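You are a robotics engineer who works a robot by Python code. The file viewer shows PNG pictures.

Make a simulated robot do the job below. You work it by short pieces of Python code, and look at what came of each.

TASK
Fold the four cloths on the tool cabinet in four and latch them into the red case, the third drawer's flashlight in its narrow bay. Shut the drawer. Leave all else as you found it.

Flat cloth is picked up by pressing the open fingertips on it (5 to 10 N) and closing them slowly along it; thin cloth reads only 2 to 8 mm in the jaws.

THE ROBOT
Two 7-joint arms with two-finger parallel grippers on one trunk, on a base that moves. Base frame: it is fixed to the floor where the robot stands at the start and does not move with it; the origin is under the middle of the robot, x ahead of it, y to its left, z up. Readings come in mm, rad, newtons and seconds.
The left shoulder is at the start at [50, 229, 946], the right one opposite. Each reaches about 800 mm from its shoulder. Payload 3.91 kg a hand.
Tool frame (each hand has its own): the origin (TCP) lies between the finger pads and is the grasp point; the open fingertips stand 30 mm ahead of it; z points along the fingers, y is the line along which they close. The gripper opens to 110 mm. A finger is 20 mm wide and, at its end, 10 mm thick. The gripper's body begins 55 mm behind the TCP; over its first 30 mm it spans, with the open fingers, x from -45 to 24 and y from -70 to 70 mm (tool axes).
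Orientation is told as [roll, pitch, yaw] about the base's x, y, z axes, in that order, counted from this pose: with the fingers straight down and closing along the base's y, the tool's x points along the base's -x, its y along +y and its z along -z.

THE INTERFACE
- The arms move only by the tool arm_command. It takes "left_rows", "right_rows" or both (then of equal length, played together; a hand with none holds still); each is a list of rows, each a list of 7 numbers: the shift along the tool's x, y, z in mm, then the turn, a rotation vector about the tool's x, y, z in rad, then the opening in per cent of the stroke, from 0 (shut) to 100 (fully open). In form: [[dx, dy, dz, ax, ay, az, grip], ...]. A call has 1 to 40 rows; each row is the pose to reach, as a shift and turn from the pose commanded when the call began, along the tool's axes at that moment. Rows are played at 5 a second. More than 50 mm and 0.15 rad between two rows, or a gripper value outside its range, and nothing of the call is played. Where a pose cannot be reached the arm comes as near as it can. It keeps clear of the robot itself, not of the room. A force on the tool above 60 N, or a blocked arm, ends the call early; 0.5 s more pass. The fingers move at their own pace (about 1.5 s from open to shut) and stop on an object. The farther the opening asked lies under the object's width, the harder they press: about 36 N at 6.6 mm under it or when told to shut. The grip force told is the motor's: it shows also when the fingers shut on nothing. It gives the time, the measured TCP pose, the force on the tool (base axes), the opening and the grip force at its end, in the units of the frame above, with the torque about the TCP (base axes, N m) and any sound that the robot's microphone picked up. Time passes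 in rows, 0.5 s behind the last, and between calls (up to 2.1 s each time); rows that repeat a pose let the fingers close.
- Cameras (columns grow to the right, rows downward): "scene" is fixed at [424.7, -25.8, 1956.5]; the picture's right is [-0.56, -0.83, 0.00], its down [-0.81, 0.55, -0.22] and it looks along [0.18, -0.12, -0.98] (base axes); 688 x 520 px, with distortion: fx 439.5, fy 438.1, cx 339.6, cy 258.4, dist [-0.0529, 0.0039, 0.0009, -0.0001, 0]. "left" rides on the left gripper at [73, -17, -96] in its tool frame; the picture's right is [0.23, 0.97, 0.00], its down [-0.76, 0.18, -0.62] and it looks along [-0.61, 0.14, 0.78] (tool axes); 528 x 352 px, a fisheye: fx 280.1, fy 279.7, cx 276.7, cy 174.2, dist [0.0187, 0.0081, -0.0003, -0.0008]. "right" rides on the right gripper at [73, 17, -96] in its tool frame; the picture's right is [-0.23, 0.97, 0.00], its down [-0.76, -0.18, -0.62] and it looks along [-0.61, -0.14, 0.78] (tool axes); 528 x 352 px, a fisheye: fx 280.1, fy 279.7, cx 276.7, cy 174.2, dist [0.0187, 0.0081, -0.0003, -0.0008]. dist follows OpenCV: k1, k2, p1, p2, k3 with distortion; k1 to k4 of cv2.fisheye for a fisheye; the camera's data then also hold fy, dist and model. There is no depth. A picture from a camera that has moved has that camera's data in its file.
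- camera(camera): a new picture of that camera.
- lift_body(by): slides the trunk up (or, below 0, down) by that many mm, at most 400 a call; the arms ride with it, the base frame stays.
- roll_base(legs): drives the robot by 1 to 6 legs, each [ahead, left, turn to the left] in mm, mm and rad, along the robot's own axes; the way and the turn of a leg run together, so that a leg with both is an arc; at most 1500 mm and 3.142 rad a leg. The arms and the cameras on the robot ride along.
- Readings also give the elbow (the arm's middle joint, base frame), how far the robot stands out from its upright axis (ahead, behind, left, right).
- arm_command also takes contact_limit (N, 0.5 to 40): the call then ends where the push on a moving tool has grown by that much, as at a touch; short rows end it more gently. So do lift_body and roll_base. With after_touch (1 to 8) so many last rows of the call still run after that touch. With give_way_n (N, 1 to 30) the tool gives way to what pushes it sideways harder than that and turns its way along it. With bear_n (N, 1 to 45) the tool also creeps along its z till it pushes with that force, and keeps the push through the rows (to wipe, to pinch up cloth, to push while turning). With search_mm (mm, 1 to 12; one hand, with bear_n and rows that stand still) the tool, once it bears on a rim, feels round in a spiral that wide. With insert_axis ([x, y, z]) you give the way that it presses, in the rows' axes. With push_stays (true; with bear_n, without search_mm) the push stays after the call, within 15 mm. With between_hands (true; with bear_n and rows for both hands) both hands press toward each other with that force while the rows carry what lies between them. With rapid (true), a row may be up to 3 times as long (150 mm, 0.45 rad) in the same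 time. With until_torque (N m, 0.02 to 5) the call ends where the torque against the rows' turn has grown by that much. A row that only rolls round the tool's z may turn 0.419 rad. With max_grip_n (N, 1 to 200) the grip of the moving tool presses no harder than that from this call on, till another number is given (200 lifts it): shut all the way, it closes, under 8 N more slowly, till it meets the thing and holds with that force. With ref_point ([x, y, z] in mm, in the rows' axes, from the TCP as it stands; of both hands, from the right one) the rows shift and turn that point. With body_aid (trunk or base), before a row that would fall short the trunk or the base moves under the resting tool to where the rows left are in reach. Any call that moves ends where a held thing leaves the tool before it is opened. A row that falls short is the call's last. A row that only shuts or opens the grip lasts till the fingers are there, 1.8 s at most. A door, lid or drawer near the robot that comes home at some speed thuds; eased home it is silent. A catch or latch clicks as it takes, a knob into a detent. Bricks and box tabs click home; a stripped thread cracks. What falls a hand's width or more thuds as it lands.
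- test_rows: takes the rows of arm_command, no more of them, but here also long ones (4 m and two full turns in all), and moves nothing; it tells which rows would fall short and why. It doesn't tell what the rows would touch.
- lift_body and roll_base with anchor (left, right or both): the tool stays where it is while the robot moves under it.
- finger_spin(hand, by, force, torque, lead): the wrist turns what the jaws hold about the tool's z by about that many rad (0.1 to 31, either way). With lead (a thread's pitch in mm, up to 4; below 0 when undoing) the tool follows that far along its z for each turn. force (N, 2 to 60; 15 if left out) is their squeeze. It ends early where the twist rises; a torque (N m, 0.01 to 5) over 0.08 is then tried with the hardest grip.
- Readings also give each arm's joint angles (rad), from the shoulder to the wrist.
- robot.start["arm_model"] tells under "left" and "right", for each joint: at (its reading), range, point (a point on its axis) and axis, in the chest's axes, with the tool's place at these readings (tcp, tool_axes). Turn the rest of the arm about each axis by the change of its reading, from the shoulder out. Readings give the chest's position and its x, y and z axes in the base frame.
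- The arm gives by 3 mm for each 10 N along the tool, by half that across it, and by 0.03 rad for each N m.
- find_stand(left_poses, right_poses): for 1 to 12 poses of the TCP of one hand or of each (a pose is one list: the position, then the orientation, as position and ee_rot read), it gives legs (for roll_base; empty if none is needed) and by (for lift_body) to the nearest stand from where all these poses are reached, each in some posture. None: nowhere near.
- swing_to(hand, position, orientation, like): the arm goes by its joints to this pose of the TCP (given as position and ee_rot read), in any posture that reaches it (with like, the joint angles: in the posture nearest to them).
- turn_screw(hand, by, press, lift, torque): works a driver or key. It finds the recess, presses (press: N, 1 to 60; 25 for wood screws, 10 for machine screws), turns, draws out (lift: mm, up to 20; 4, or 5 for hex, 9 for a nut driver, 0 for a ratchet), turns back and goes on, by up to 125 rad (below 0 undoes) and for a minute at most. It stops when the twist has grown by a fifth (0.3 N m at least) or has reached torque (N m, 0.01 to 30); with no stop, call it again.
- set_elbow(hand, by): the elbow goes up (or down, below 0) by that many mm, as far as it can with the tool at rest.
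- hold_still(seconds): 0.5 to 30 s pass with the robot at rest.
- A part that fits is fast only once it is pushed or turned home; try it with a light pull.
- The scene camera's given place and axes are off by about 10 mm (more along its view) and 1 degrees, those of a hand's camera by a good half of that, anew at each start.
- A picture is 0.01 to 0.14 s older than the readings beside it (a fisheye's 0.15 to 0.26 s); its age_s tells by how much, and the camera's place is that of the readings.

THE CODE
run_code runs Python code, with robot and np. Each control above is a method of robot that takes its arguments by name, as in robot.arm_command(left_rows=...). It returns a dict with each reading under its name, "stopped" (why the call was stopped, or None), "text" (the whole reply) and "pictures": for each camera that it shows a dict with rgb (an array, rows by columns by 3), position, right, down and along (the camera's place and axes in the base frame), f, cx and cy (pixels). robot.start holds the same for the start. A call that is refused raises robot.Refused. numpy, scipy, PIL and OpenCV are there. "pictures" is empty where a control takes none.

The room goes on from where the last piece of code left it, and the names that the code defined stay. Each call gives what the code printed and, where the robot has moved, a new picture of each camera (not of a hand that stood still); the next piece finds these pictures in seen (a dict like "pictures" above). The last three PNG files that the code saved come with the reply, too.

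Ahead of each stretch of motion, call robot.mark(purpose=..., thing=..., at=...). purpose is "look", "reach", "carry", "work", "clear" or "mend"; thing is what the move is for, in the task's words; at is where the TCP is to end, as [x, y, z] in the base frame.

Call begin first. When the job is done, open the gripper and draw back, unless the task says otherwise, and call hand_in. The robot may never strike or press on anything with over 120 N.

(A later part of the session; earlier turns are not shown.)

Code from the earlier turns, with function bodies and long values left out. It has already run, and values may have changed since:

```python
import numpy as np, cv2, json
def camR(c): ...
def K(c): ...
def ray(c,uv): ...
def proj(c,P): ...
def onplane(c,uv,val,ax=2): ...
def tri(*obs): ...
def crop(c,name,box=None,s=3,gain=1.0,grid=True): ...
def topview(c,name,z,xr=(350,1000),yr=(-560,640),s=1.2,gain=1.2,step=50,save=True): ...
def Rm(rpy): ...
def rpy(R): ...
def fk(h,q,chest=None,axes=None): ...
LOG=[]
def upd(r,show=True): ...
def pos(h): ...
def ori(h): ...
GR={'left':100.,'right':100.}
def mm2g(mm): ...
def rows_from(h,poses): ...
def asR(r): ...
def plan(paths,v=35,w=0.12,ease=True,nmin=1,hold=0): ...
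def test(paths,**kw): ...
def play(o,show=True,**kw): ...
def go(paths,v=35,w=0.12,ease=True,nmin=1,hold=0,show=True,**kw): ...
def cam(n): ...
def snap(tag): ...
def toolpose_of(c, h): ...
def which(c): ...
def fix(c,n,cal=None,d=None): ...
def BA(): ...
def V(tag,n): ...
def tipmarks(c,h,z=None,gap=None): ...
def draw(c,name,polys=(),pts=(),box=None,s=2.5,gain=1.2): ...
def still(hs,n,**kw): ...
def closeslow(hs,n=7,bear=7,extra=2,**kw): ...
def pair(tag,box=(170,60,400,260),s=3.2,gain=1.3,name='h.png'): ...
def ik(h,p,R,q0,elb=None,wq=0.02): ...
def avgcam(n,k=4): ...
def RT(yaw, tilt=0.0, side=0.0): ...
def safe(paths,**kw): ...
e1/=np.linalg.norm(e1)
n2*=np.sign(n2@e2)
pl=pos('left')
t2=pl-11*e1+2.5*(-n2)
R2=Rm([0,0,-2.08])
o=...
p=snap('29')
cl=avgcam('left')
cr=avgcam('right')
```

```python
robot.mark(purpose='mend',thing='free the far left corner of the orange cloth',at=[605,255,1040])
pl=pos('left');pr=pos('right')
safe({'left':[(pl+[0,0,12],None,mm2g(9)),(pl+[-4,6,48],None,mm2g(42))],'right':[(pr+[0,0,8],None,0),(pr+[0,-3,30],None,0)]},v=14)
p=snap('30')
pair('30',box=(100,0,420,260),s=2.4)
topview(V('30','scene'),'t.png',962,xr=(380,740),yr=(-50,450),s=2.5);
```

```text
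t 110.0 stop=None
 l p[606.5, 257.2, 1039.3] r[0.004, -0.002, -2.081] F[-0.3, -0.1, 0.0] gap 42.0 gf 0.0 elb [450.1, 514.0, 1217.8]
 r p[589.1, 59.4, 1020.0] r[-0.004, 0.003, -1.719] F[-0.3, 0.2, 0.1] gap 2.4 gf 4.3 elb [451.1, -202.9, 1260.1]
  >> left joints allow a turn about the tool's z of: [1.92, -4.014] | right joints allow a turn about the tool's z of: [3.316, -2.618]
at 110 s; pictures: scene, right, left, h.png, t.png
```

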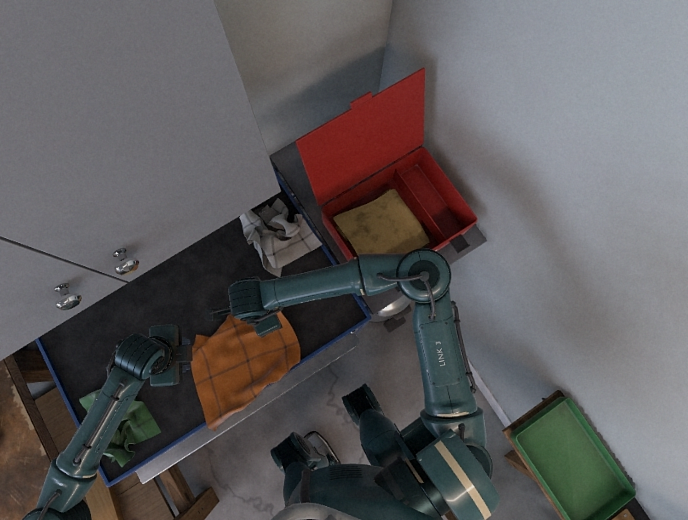

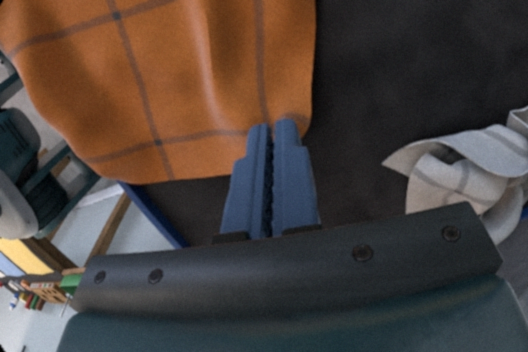

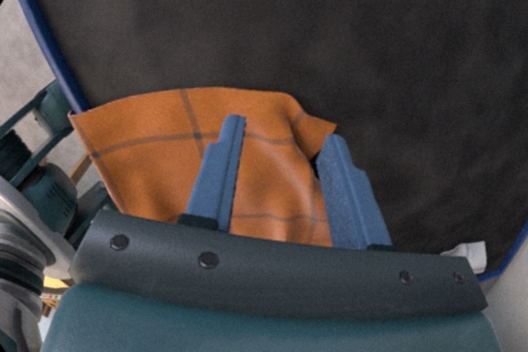

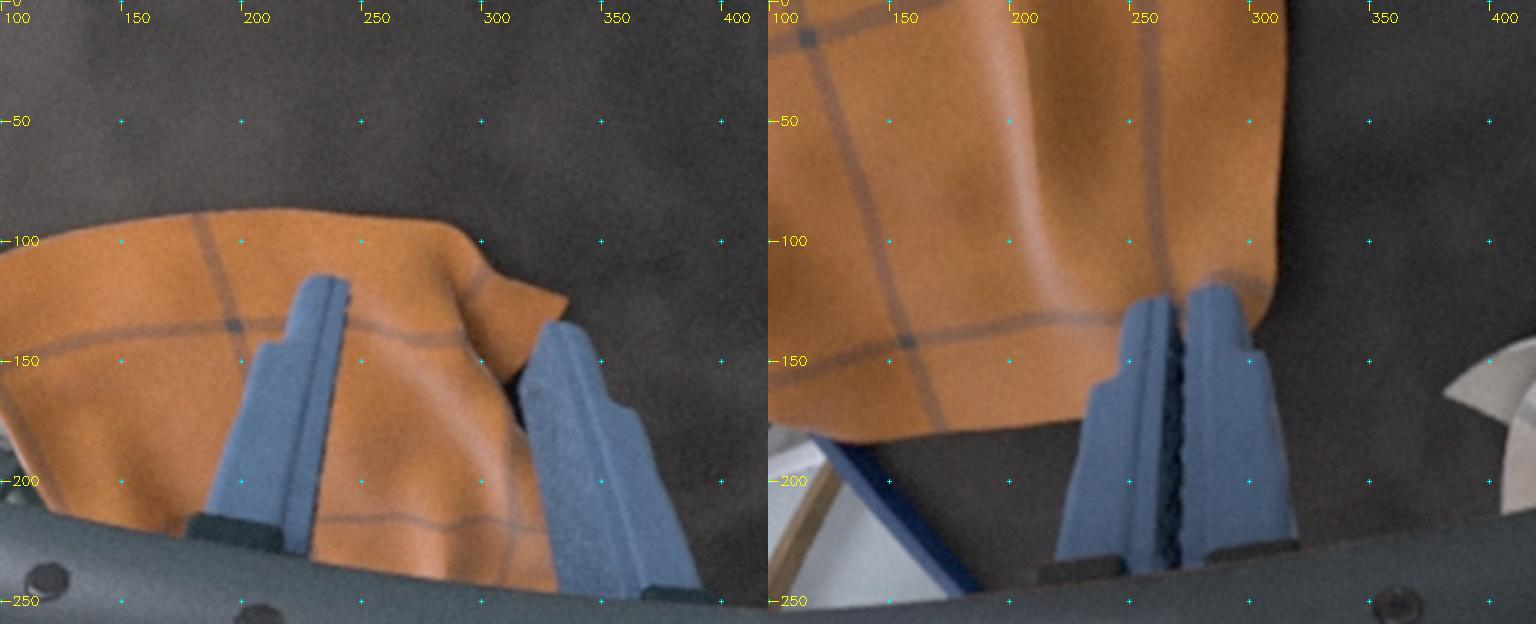

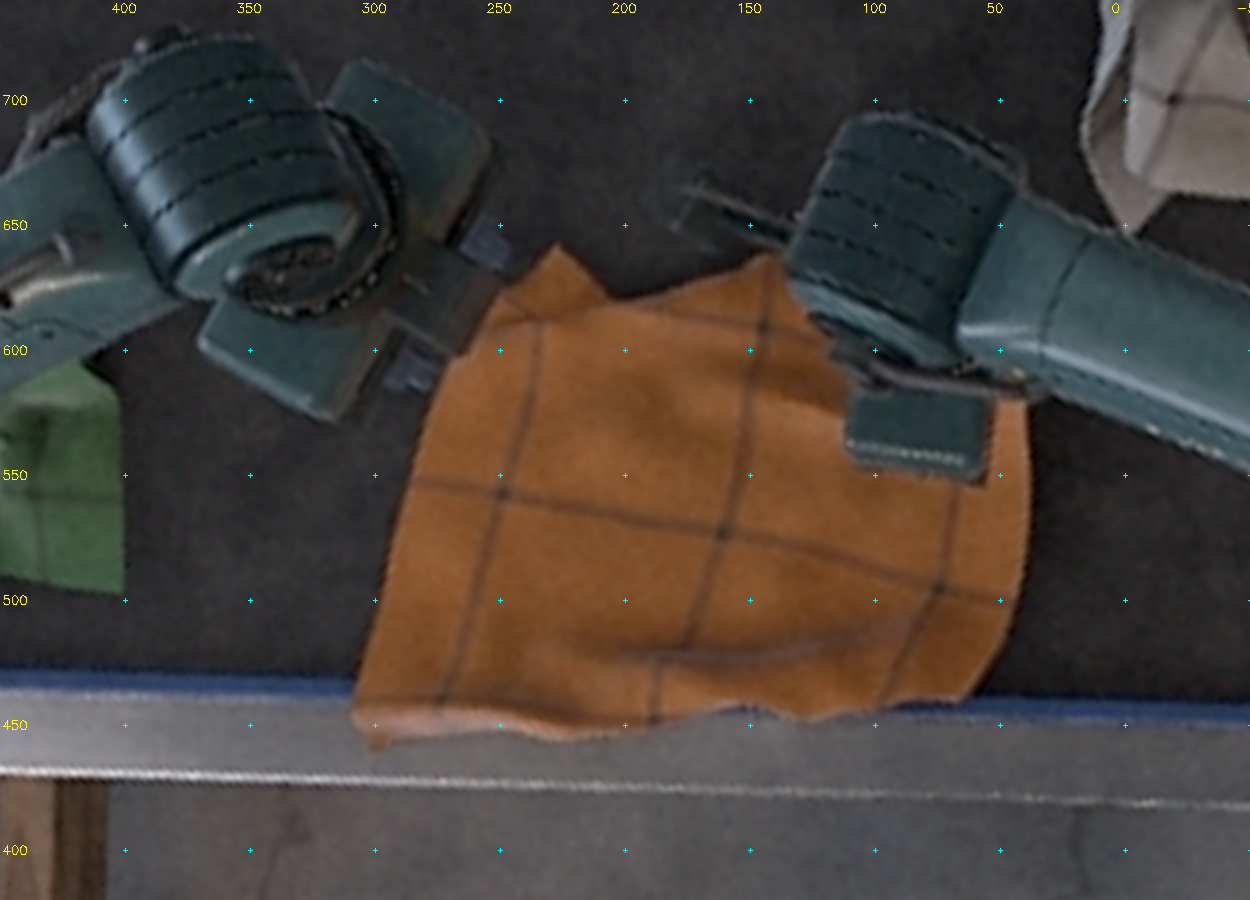

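```python
c=V('30','left')
E=onplane(c,(336.5,123),962);print(E,onplane(c,(303,112),962),onplane(c,(313,160),962),onplane(c,(295,145),966))
t=E+[-15,1,0]
robot.mark(purpose='mend',thing='stroke the pleat out of the orange cloth',at=[float(t[0]+27),float(t[1]+42),991])
safe({'left':[(np.r_[t[:2],1015],[0,0,-1.9],0),(np.r_[t[:2],993],[0,0,-1.8],0)]},v=11,hold=1)
rows=rows_from('left',[(pos('left'),ori('left'),0)]*2+[(pos('left')+np.array([27,42,0])*s,ori('left'),0) for s in np.linspace(0,1,7)[1:]])
upd(robot.arm_command(left_rows=rows,bear_n=6))
p=snap('31')
crop(p['left'],'l.png',box=(100,40,420,260),s=3)
topview(V('31','scene'),'t.png',962,xr=(380,740),yr=(-50,450),s=2.5);
```

```text
[639.779 230.93  962.   ] [618.708 245.786 962.   ] [616.598 203.669 962.   ] [607.055 223.571 966.   ]
t 112.0 stop=None
 l p[625.4, 231.9, 992.1] r[0.0, 0.0, -1.803] F[-0.3, -0.2, 0.2] gap 0.0 gf 27.9 elb [462.9, 484.0, 1199.1]
 r p[589.1, 59.5, 1019.6] r[-0.005, 0.003, -1.717] F[-0.3, 0.1, 0.3] gap 2.4 gf 4.6 elb [451.1, -202.9, 1260.1]
  >> left joints allow a turn about the tool's z of: [2.269, -3.665]
t 114.0 stop=None
 l p[652.1, 272.0, 991.2] r[0.0, -0.007, -1.805] F[-1.4, -3.0, 4.8] gap 0.0 gf 28.3 elb [456.1, 501.0, 1196.0]
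 r p[589.1, 60.1, 1019.5] r[-0.004, 0.007, -1.717] F[0.4, 2.4, 0.1] gap 2.4 gf 4.9 elb [451.1, -202.9, 1260.1]
  >> left joints allow a turn about the tool's z of: [2.094, -3.84]
at 114 s; pictures: scene, left, l.png, t.png
```

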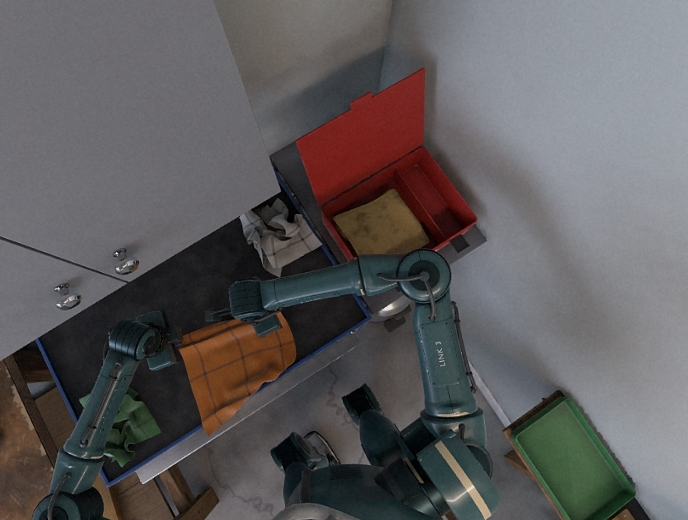

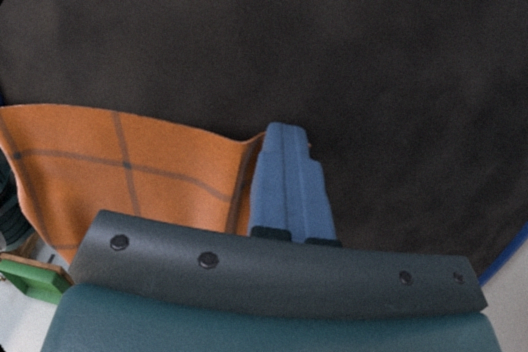

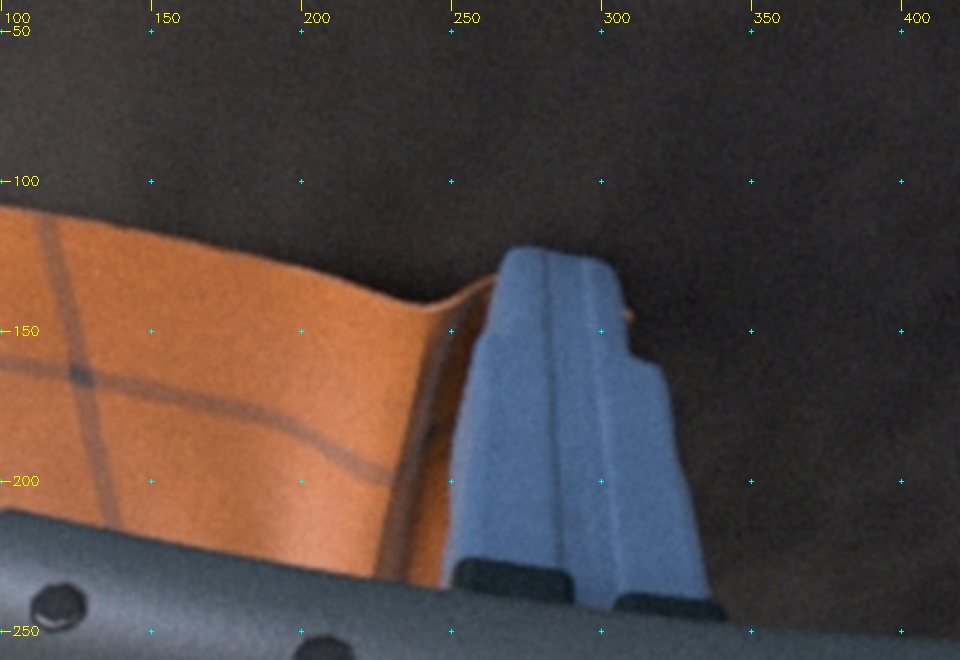

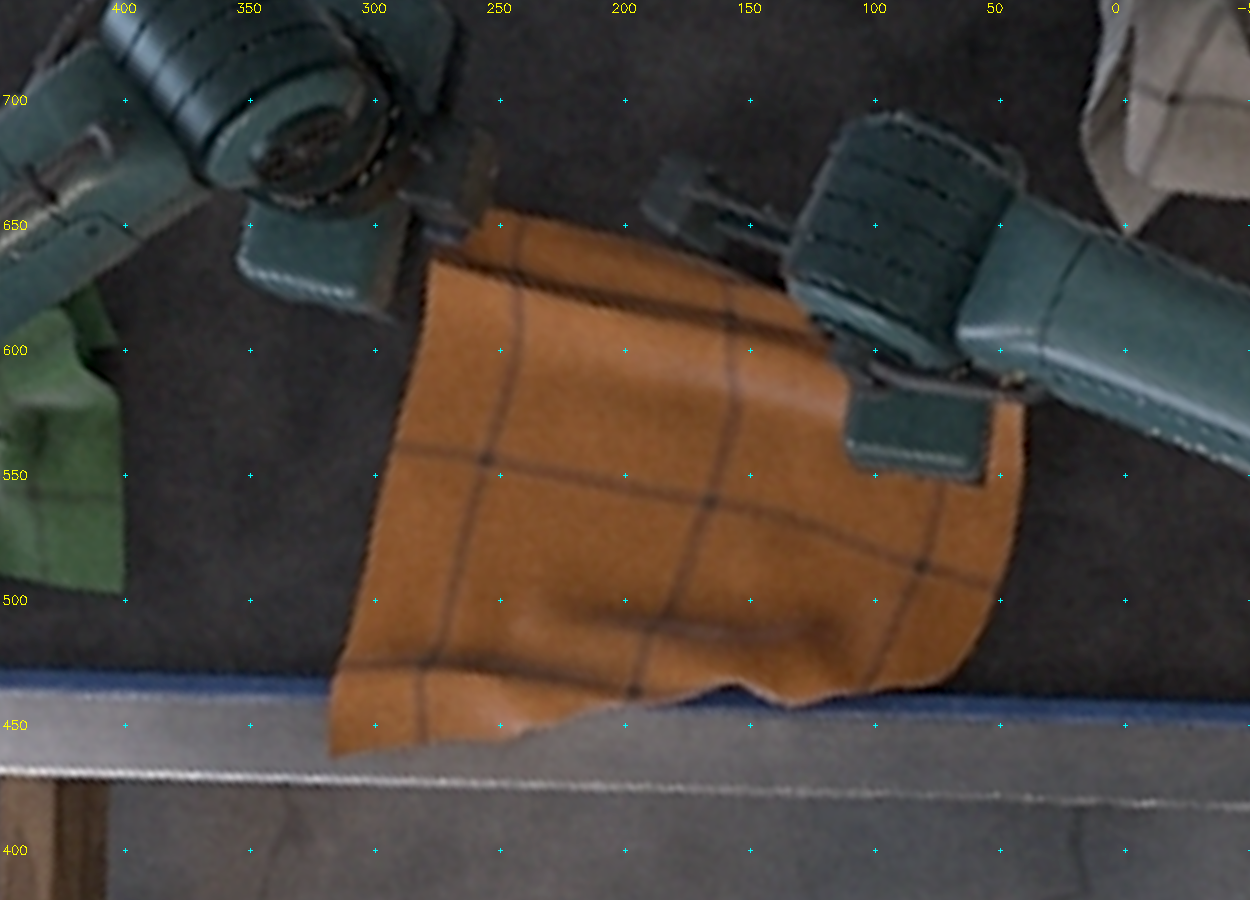

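```python
c=V('31','left');E=onplane(c,(311,144),962);print(E)
t=E+18*np.array([-.28,-.96,0])+26*np.array([-.97,.24,0]);print(t)
robot.mark(purpose='reach',thing='the far left corner of the orange cloth',at=[float(t[0]),float(t[1]),991])
pl=pos('left')
safe({'left':[(pl+[0,-1,14],None,0),(np.r_[t[:2],1012],[0,0,-1.83],mm2g(42))]},v=10,hold=1)
p=snap('32')
draw(V('32','left'),'l.png',tipmarks(None,'left',962),box=(140,40,400,240),s=4)
```

```text
[666.65  269.288 962.   ]
[636.39  258.248 962.   ]
t 115.7 stop=None
 l p[637.0, 259.7, 1008.8] r[0.002, 0.005, -1.822] F[-0.2, 0.0, 0.2] gap 41.6 gf 0.1 elb [455.8, 500.0, 1204.0]
 r p[589.3, 59.6, 1019.4] r[-0.005, 0.004, -1.717] F[-0.1, 0.2, 0.2] gap 2.4 gf 5.0 elb [451.1, -202.9, 1260.1]
  >> left joints allow a turn about the tool's z of: [2.094, -3.84]
at 116 s; pictures: scene, left, l.png
```

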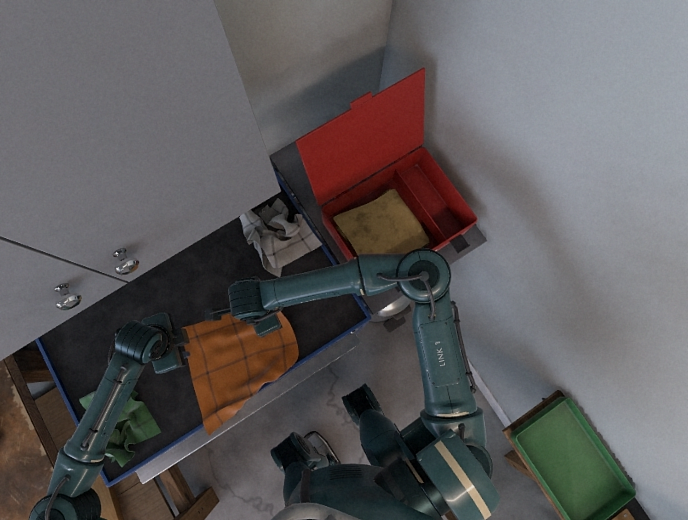

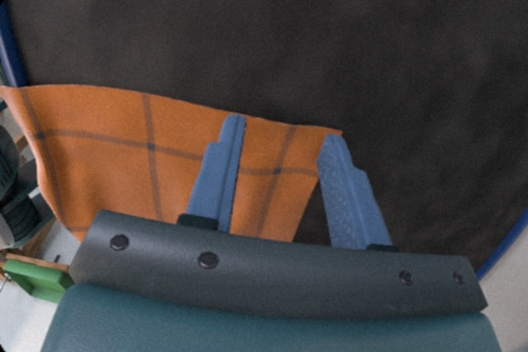

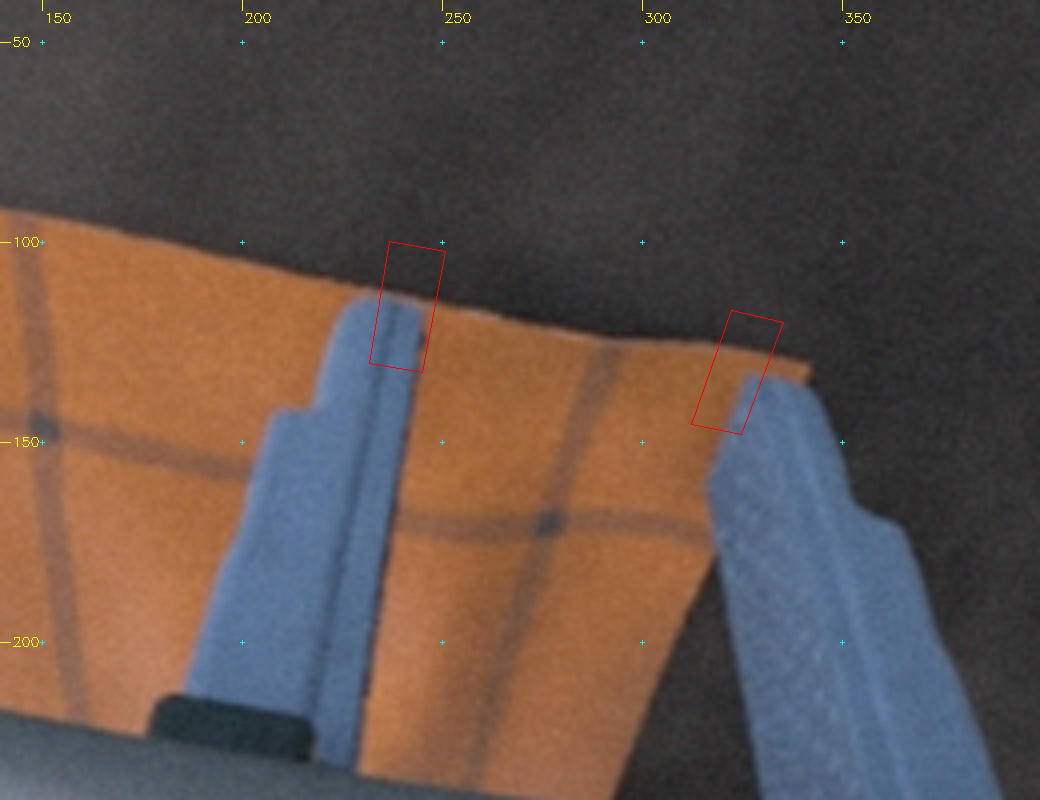

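```python
def cornerpose(c,uvC,uvHeld,uvSide,gap,along=17,margin=7,z=962):
    C=onplane(c,uvC,z);a=onplane(c,uvHeld,z)-C;b=onplane(c,uvSide,z)-C
    a/=np.linalg.norm(a);b/=np.linalg.norm(b)
    n=np.array([-a[1],a[0],0]);n*=np.sign(n@b)
    d=margin+gap/2
    t=C+b*d/(b@n)+a*along
    return t,np.arctan2(a[1],a[0]),C
t,yw,C=cornerpose(V('32','left'),(342,130),(310,190),(250,116),41.6);print(t,yw,C)
def pinch(h,t,yw,ztouch=993,bear=7,n=4,v=12):
    go({h:[(np.r_[t[:2],ztouch+9],[0,0,yw],None),(np.r_[t[:2],ztouch],None,None)]},v=v,nmin=3,show=False)
    still([h],3,bear_n=bear)
    return closeslow([h],n=n,bear=bear,extra=1)
robot.mark(purpose='work',thing='pinch the far left corner of the orange cloth',at=[float(t[0]),float(t[1]),991])
r=pinch('left',t,yw)
p=snap('33');pair('33')
```

```text
[638.747 245.068 962.   ] -1.9208916907546223 [672.204 255.644 962.   ]
t 117.7 stop=None
 l p[638.5, 245.3, 991.3] r[0.0, 0.003, -1.92] F[-0.6, 0.3, 8.0] gap 42.0 gf 0.0 elb [461.0, 487.1, 1194.0]
 r p[588.8, 59.6, 1019.7] r[-0.004, 0.004, -1.719] F[-0.2, 0.3, 0.2] gap 2.4 gf 4.7 elb [451.1, -202.9, 1260.1]
  >> left joints allow a turn about the tool's z of: [2.094, -3.84]
t 129.1 stop=None
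 l p[638.6, 244.9, 991.2] r[0.002, 0.005, -1.925] F[-0.4, 0.3, 5.7] gap 2.8 gf 9.0 elb [461.1, 487.2, 1191.9]
 r p[588.8, 59.7, 1019.7] r[-0.004, 0.004, -1.717] F[-0.1, 0.3, 0.3] gap 2.4 gf 4.8 elb [451.1, -202.9, 1260.1]
  >> left joints allow a turn about the tool's z of: [2.094, -3.84]
at 129 s; pictures: scene, left, h.png
```

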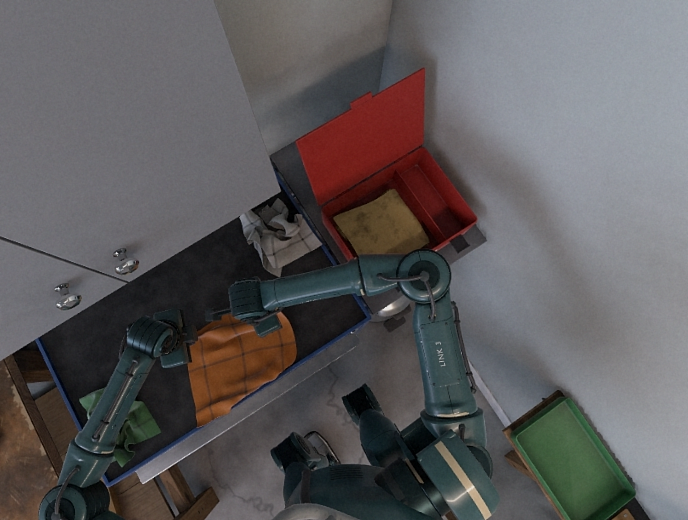

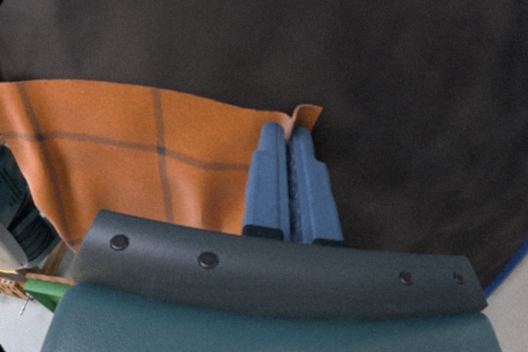

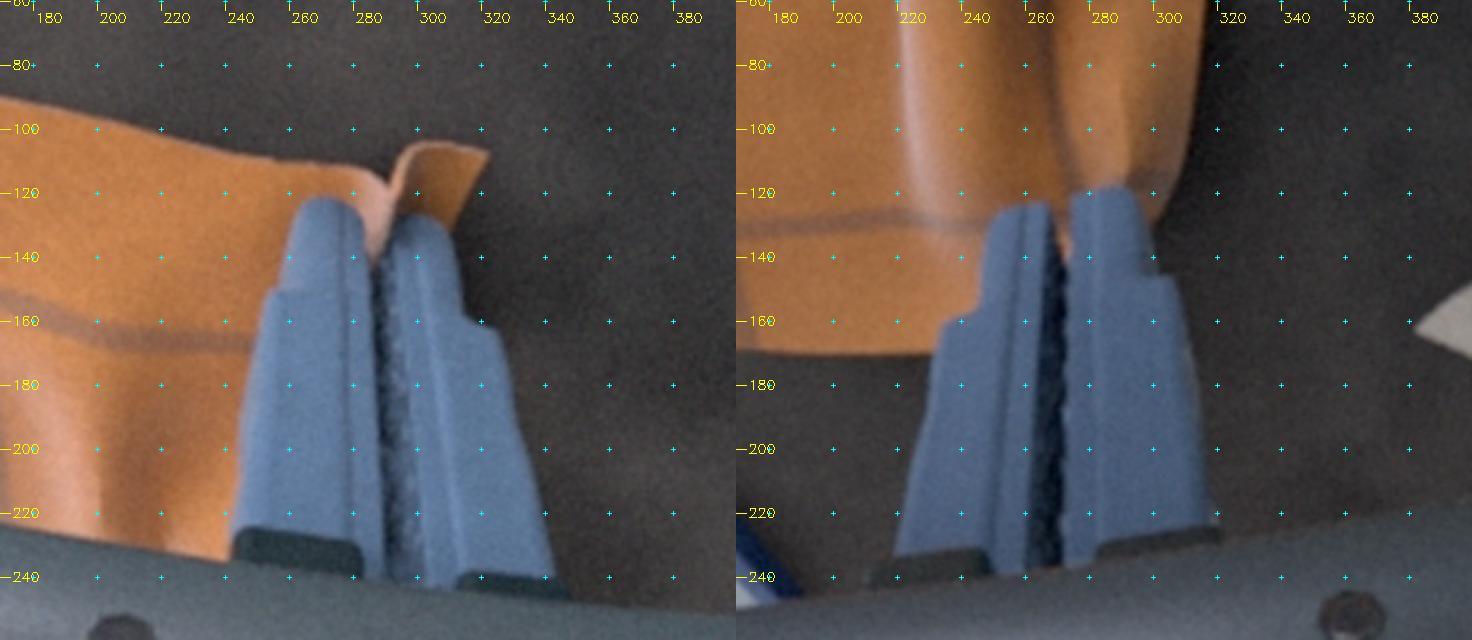

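```python
robot.mark(purpose='work',thing='hang the orange cloth out by two corners',at=[465,78,1215])
path={'left':[([630,250,1045],RT(-1.87,0.03),0),([560,270,1150],RT(-1.68,0.2),0),([467,281,1212],RT(-1.59,0.3),0)],
      'right':[([590,56,1058],RT(-1.72,0.03),0),([548,69,1162],RT(-1.63,0.2),0),([463,78,1226],RT(-1.59,0.3),0)]}
safe(path,v=24)
p=snap('34')
pair('34',box=(130,0,400,260),s=2.8,gain=1.1)
crop(p['scene'],'s.png',box=(80,260,360,520),s=3.5,gain=1.3)
```

```text
t 132.4 stop=None
 l p[467.7, 281.2, 1209.6] r[0.295, 0.007, -1.592] F[-0.3, -2.0, 0.2] gap 2.8 gf 8.0 elb [390.0, 570.1, 1312.0]
 r p[463.0, 78.1, 1225.2] r[0.297, 0.009, -1.592] F[0.2, 2.1, 0.3] gap 2.4 gf 5.0 elb [385.0, -221.0, 1379.1]
  >> left joints allow a turn about the tool's z of: [2.967, -3.142] | right joints allow a turn about the tool's z of: [3.316, -2.967]
at 133 s; pictures: scene, right, left, h.png, s.png
```

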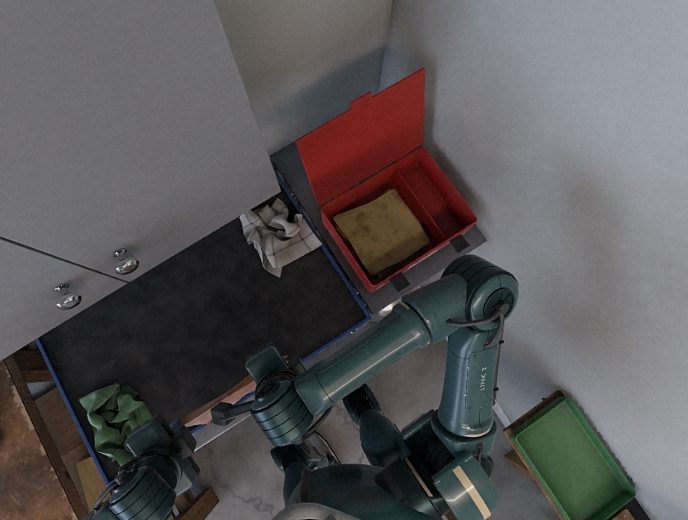

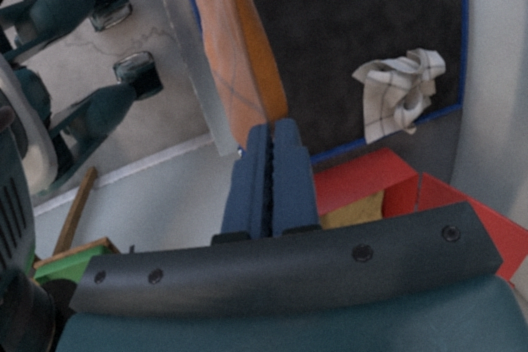

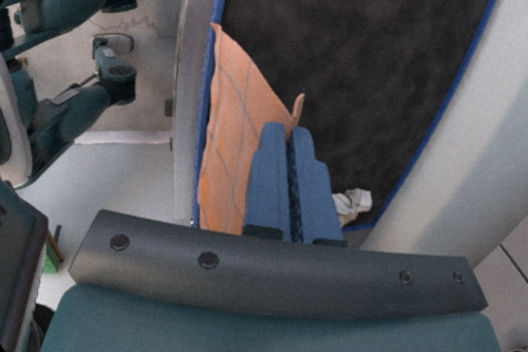

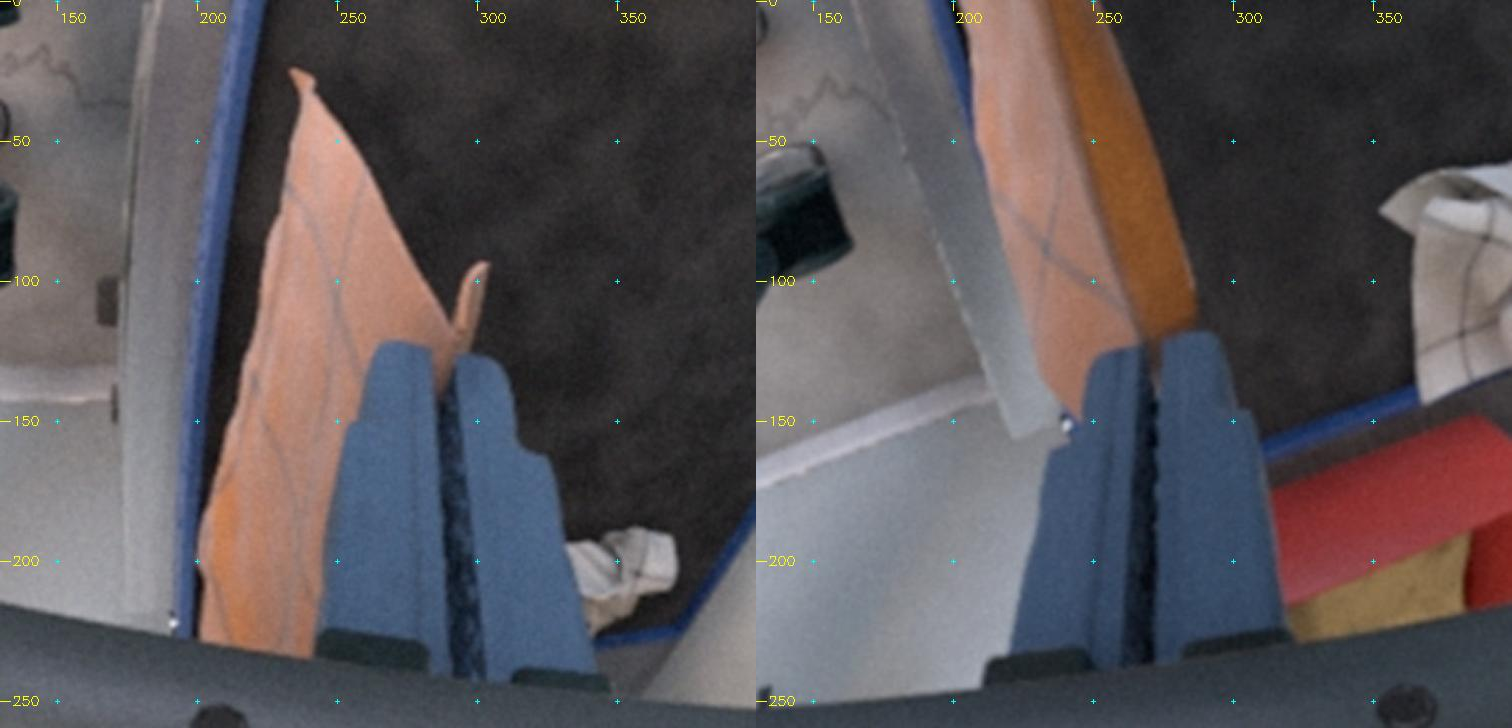

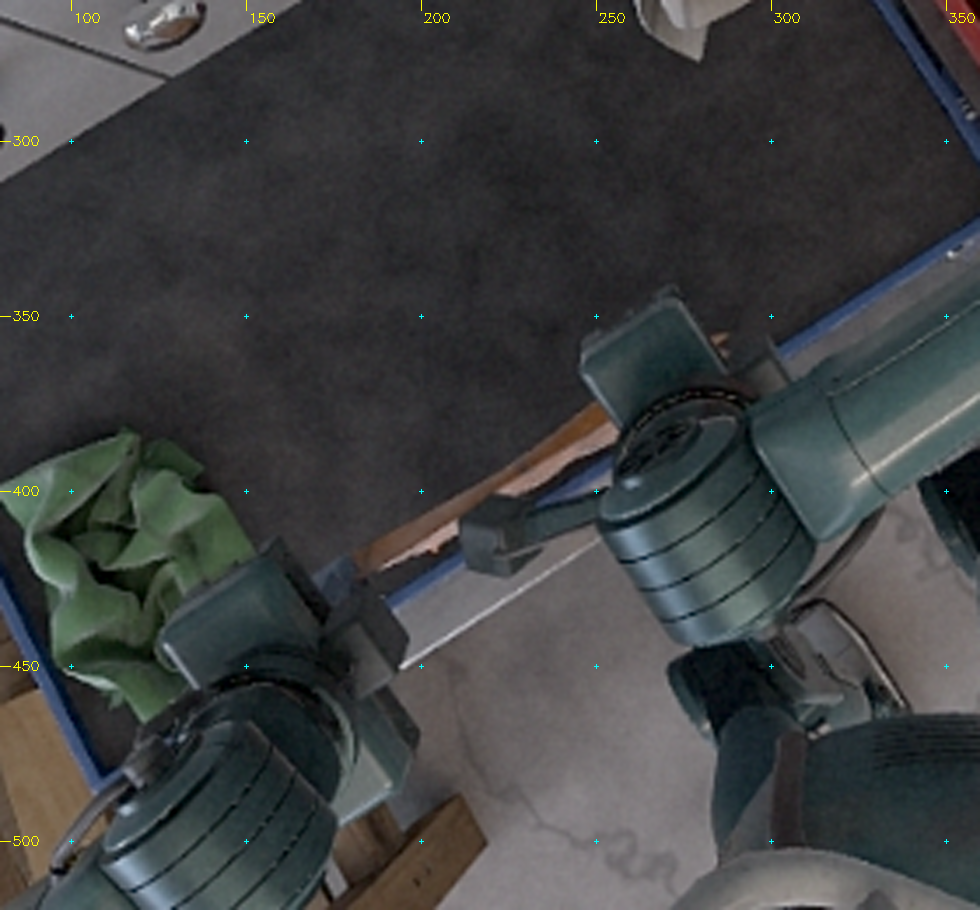

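```python
robot.mark(purpose='work',thing='spread the orange cloth flat on the cabinet',at=[688,80,1036])
W=[(510,1186,.3),(575,1140,.34),(640,1080,.38),(694,1034,.4)]
path={'left':[([x,279,z],RT(-1.59,t),0) for x,z,t in W],'right':[([x-4+i*2.5,80,z+12-i*3.5],RT(-1.59,t),0) for i,(x,z,t) in enumerate(W)]}
safe(path,v=22)
p=snap('35')
topview(V('35','scene'),'t.png',962,xr=(420,780),yr=(-50,450),s=3);
pair('35',box=(0,0,528,352),s=1.45)
```

```text
t 136.9 stop=None
 l p[694.6, 279.4, 1034.0] r[0.396, 0.009, -1.588] F[-0.4, -0.5, 0.0] gap 2.8 gf 8.4 elb [445.1, 524.0, 1212.0]
 r p[699.0, 79.6, 1036.6] r[0.398, 0.003, -1.588] F[-0.1, 0.6, 0.6] gap 2.4 gf 4.3 elb [463.0, -167.1, 1265.3]
  >> left joints allow a turn about the tool's z of: [2.443, -3.665] | right joints allow a turn about the tool's z of: [3.491, -2.618]
at 137 s; pictures: scene, right, left, t.png, h.png
```

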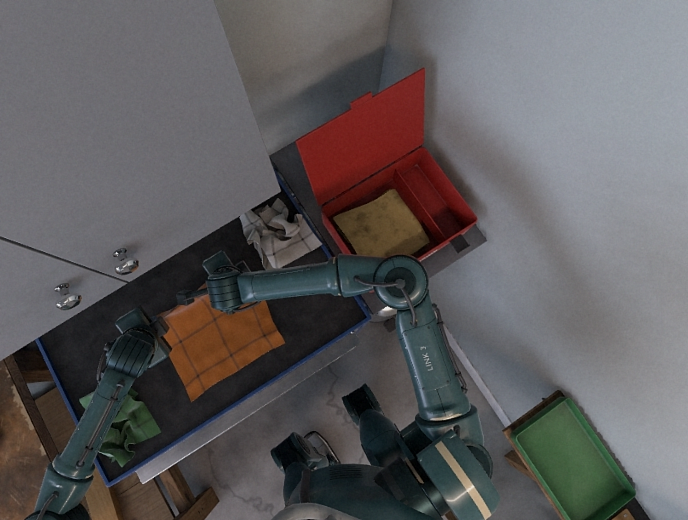

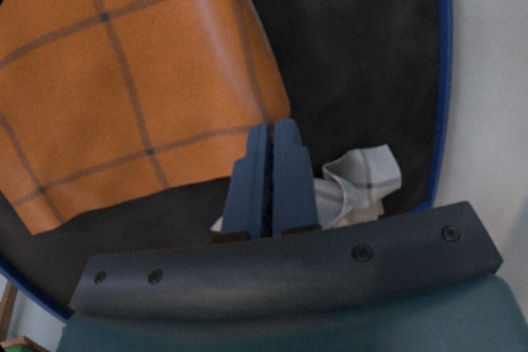

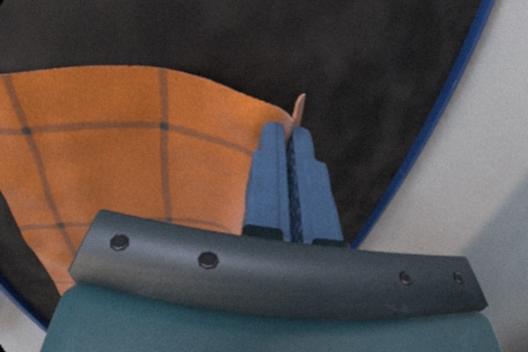

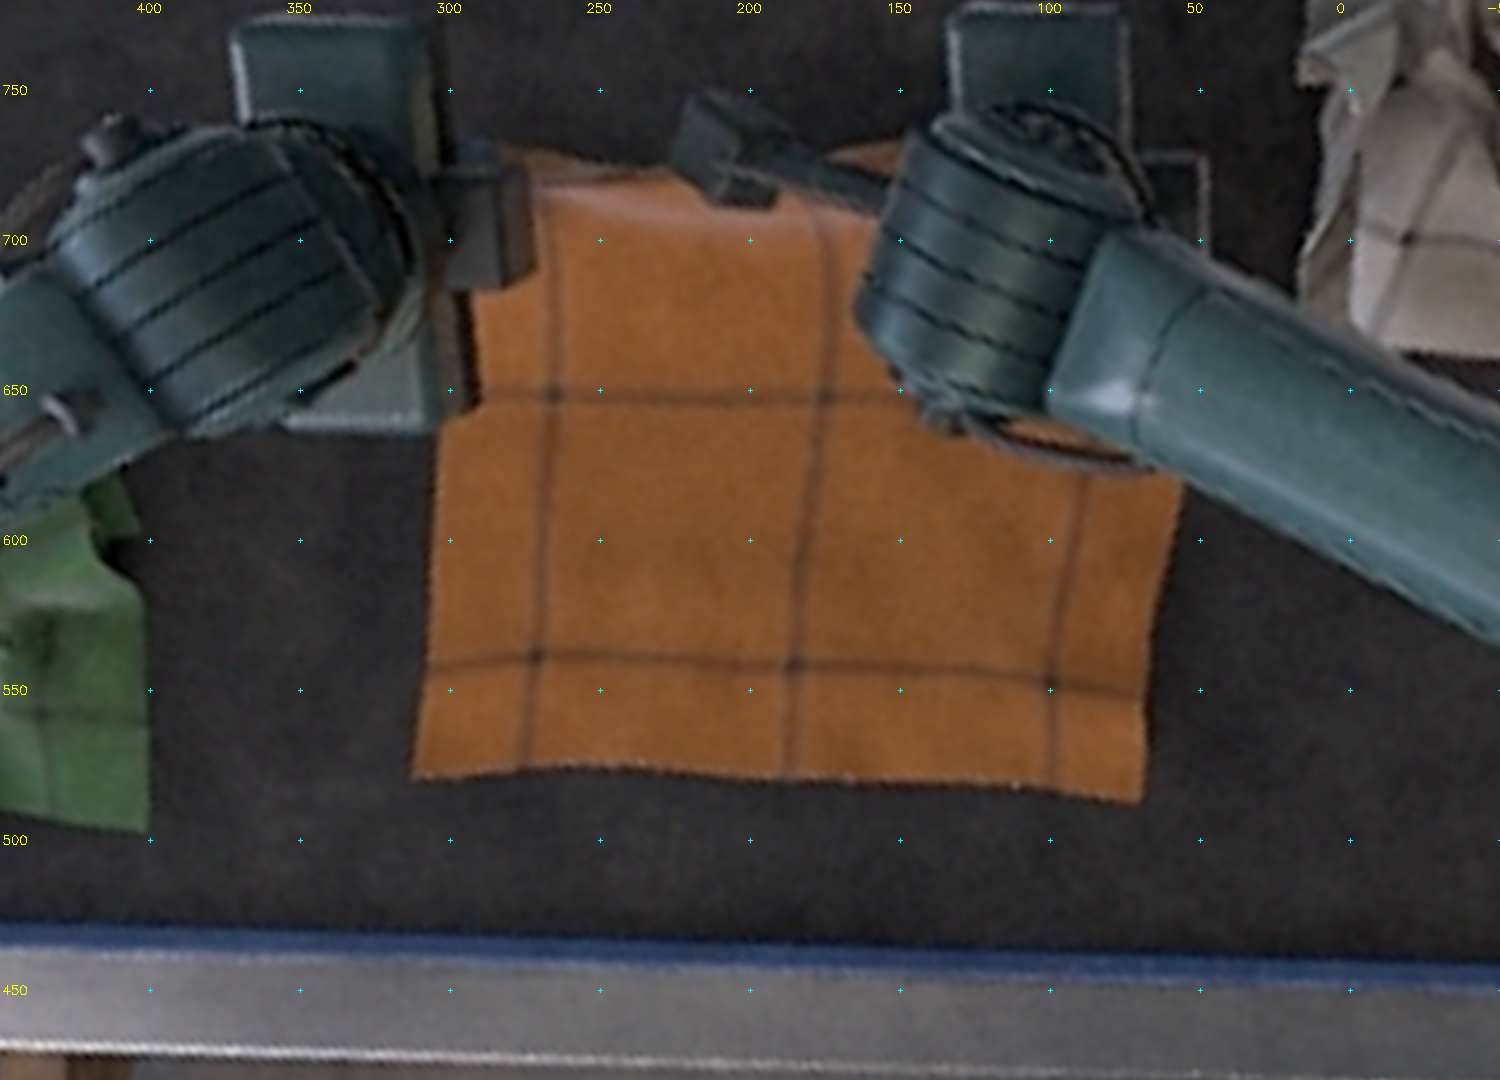

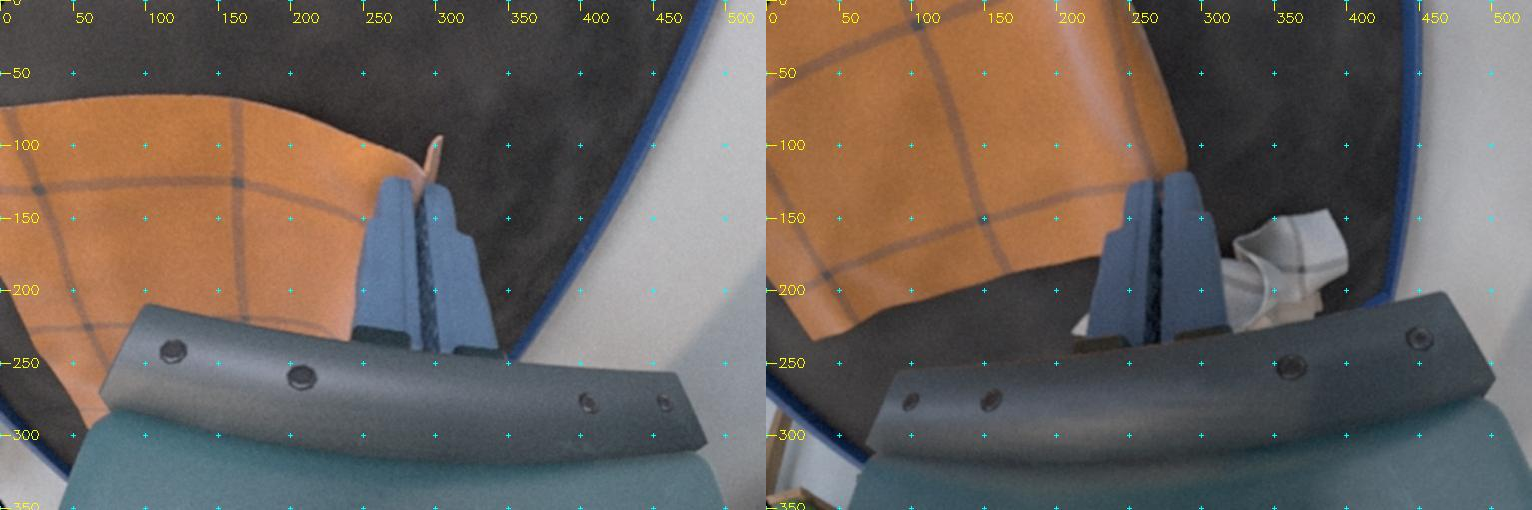

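```python
def tipsT(x,y,z,R): return np.array([x,y,z])-30*R[:,2]
robot.mark(purpose='work',thing='fold the orange cloth in half',at=[556,290,1003])
WL=[(655,283,1030,.42),(612,287,1022,.46),(584,289,999,.5),(570,290,978,.5)]
WR=[(650,84,1036,.42),(598,88,1028,.46),(566,90,1003,.5),(550,91,978,.5)]
path={'left':[(tipsT(x,y,z,RT(-1.6,t)),RT(-1.6,t),0) for x,y,z,t in WL],'right':[(tipsT(x,y,z,RT(-1.6,t)),RT(-1.6,t),0) for x,y,z,t in WR]}
safe(path,v=18)
p=snap('36')
topview(V('36','scene'),'t.png',962,xr=(420,780),yr=(-50,450),s=3);
pair('36',box=(110,0,450,260),s=2.25)
```

```text
t 140.0 stop=None
 l p[555.5, 290.1, 1003.7] r[0.501, 0.007, -1.595] F[-0.4, -0.6, 0.1] gap 2.8 gf 8.1 elb [404.0, 584.1, 1199.0]
 r p[535.7, 91.1, 1003.5] r[0.501, 0.012, -1.592] F[0.0, 0.8, 0.8] gap 2.4 gf 4.7 elb [453.0, -191.2, 1273.0]
  >> left joints allow a turn about the tool's z of: [3.316, -3.665] | right joints allow a turn about the tool's z of: [3.316, -3.665]
at 140 s; pictures: scene, right, left, t.png, h.png
```

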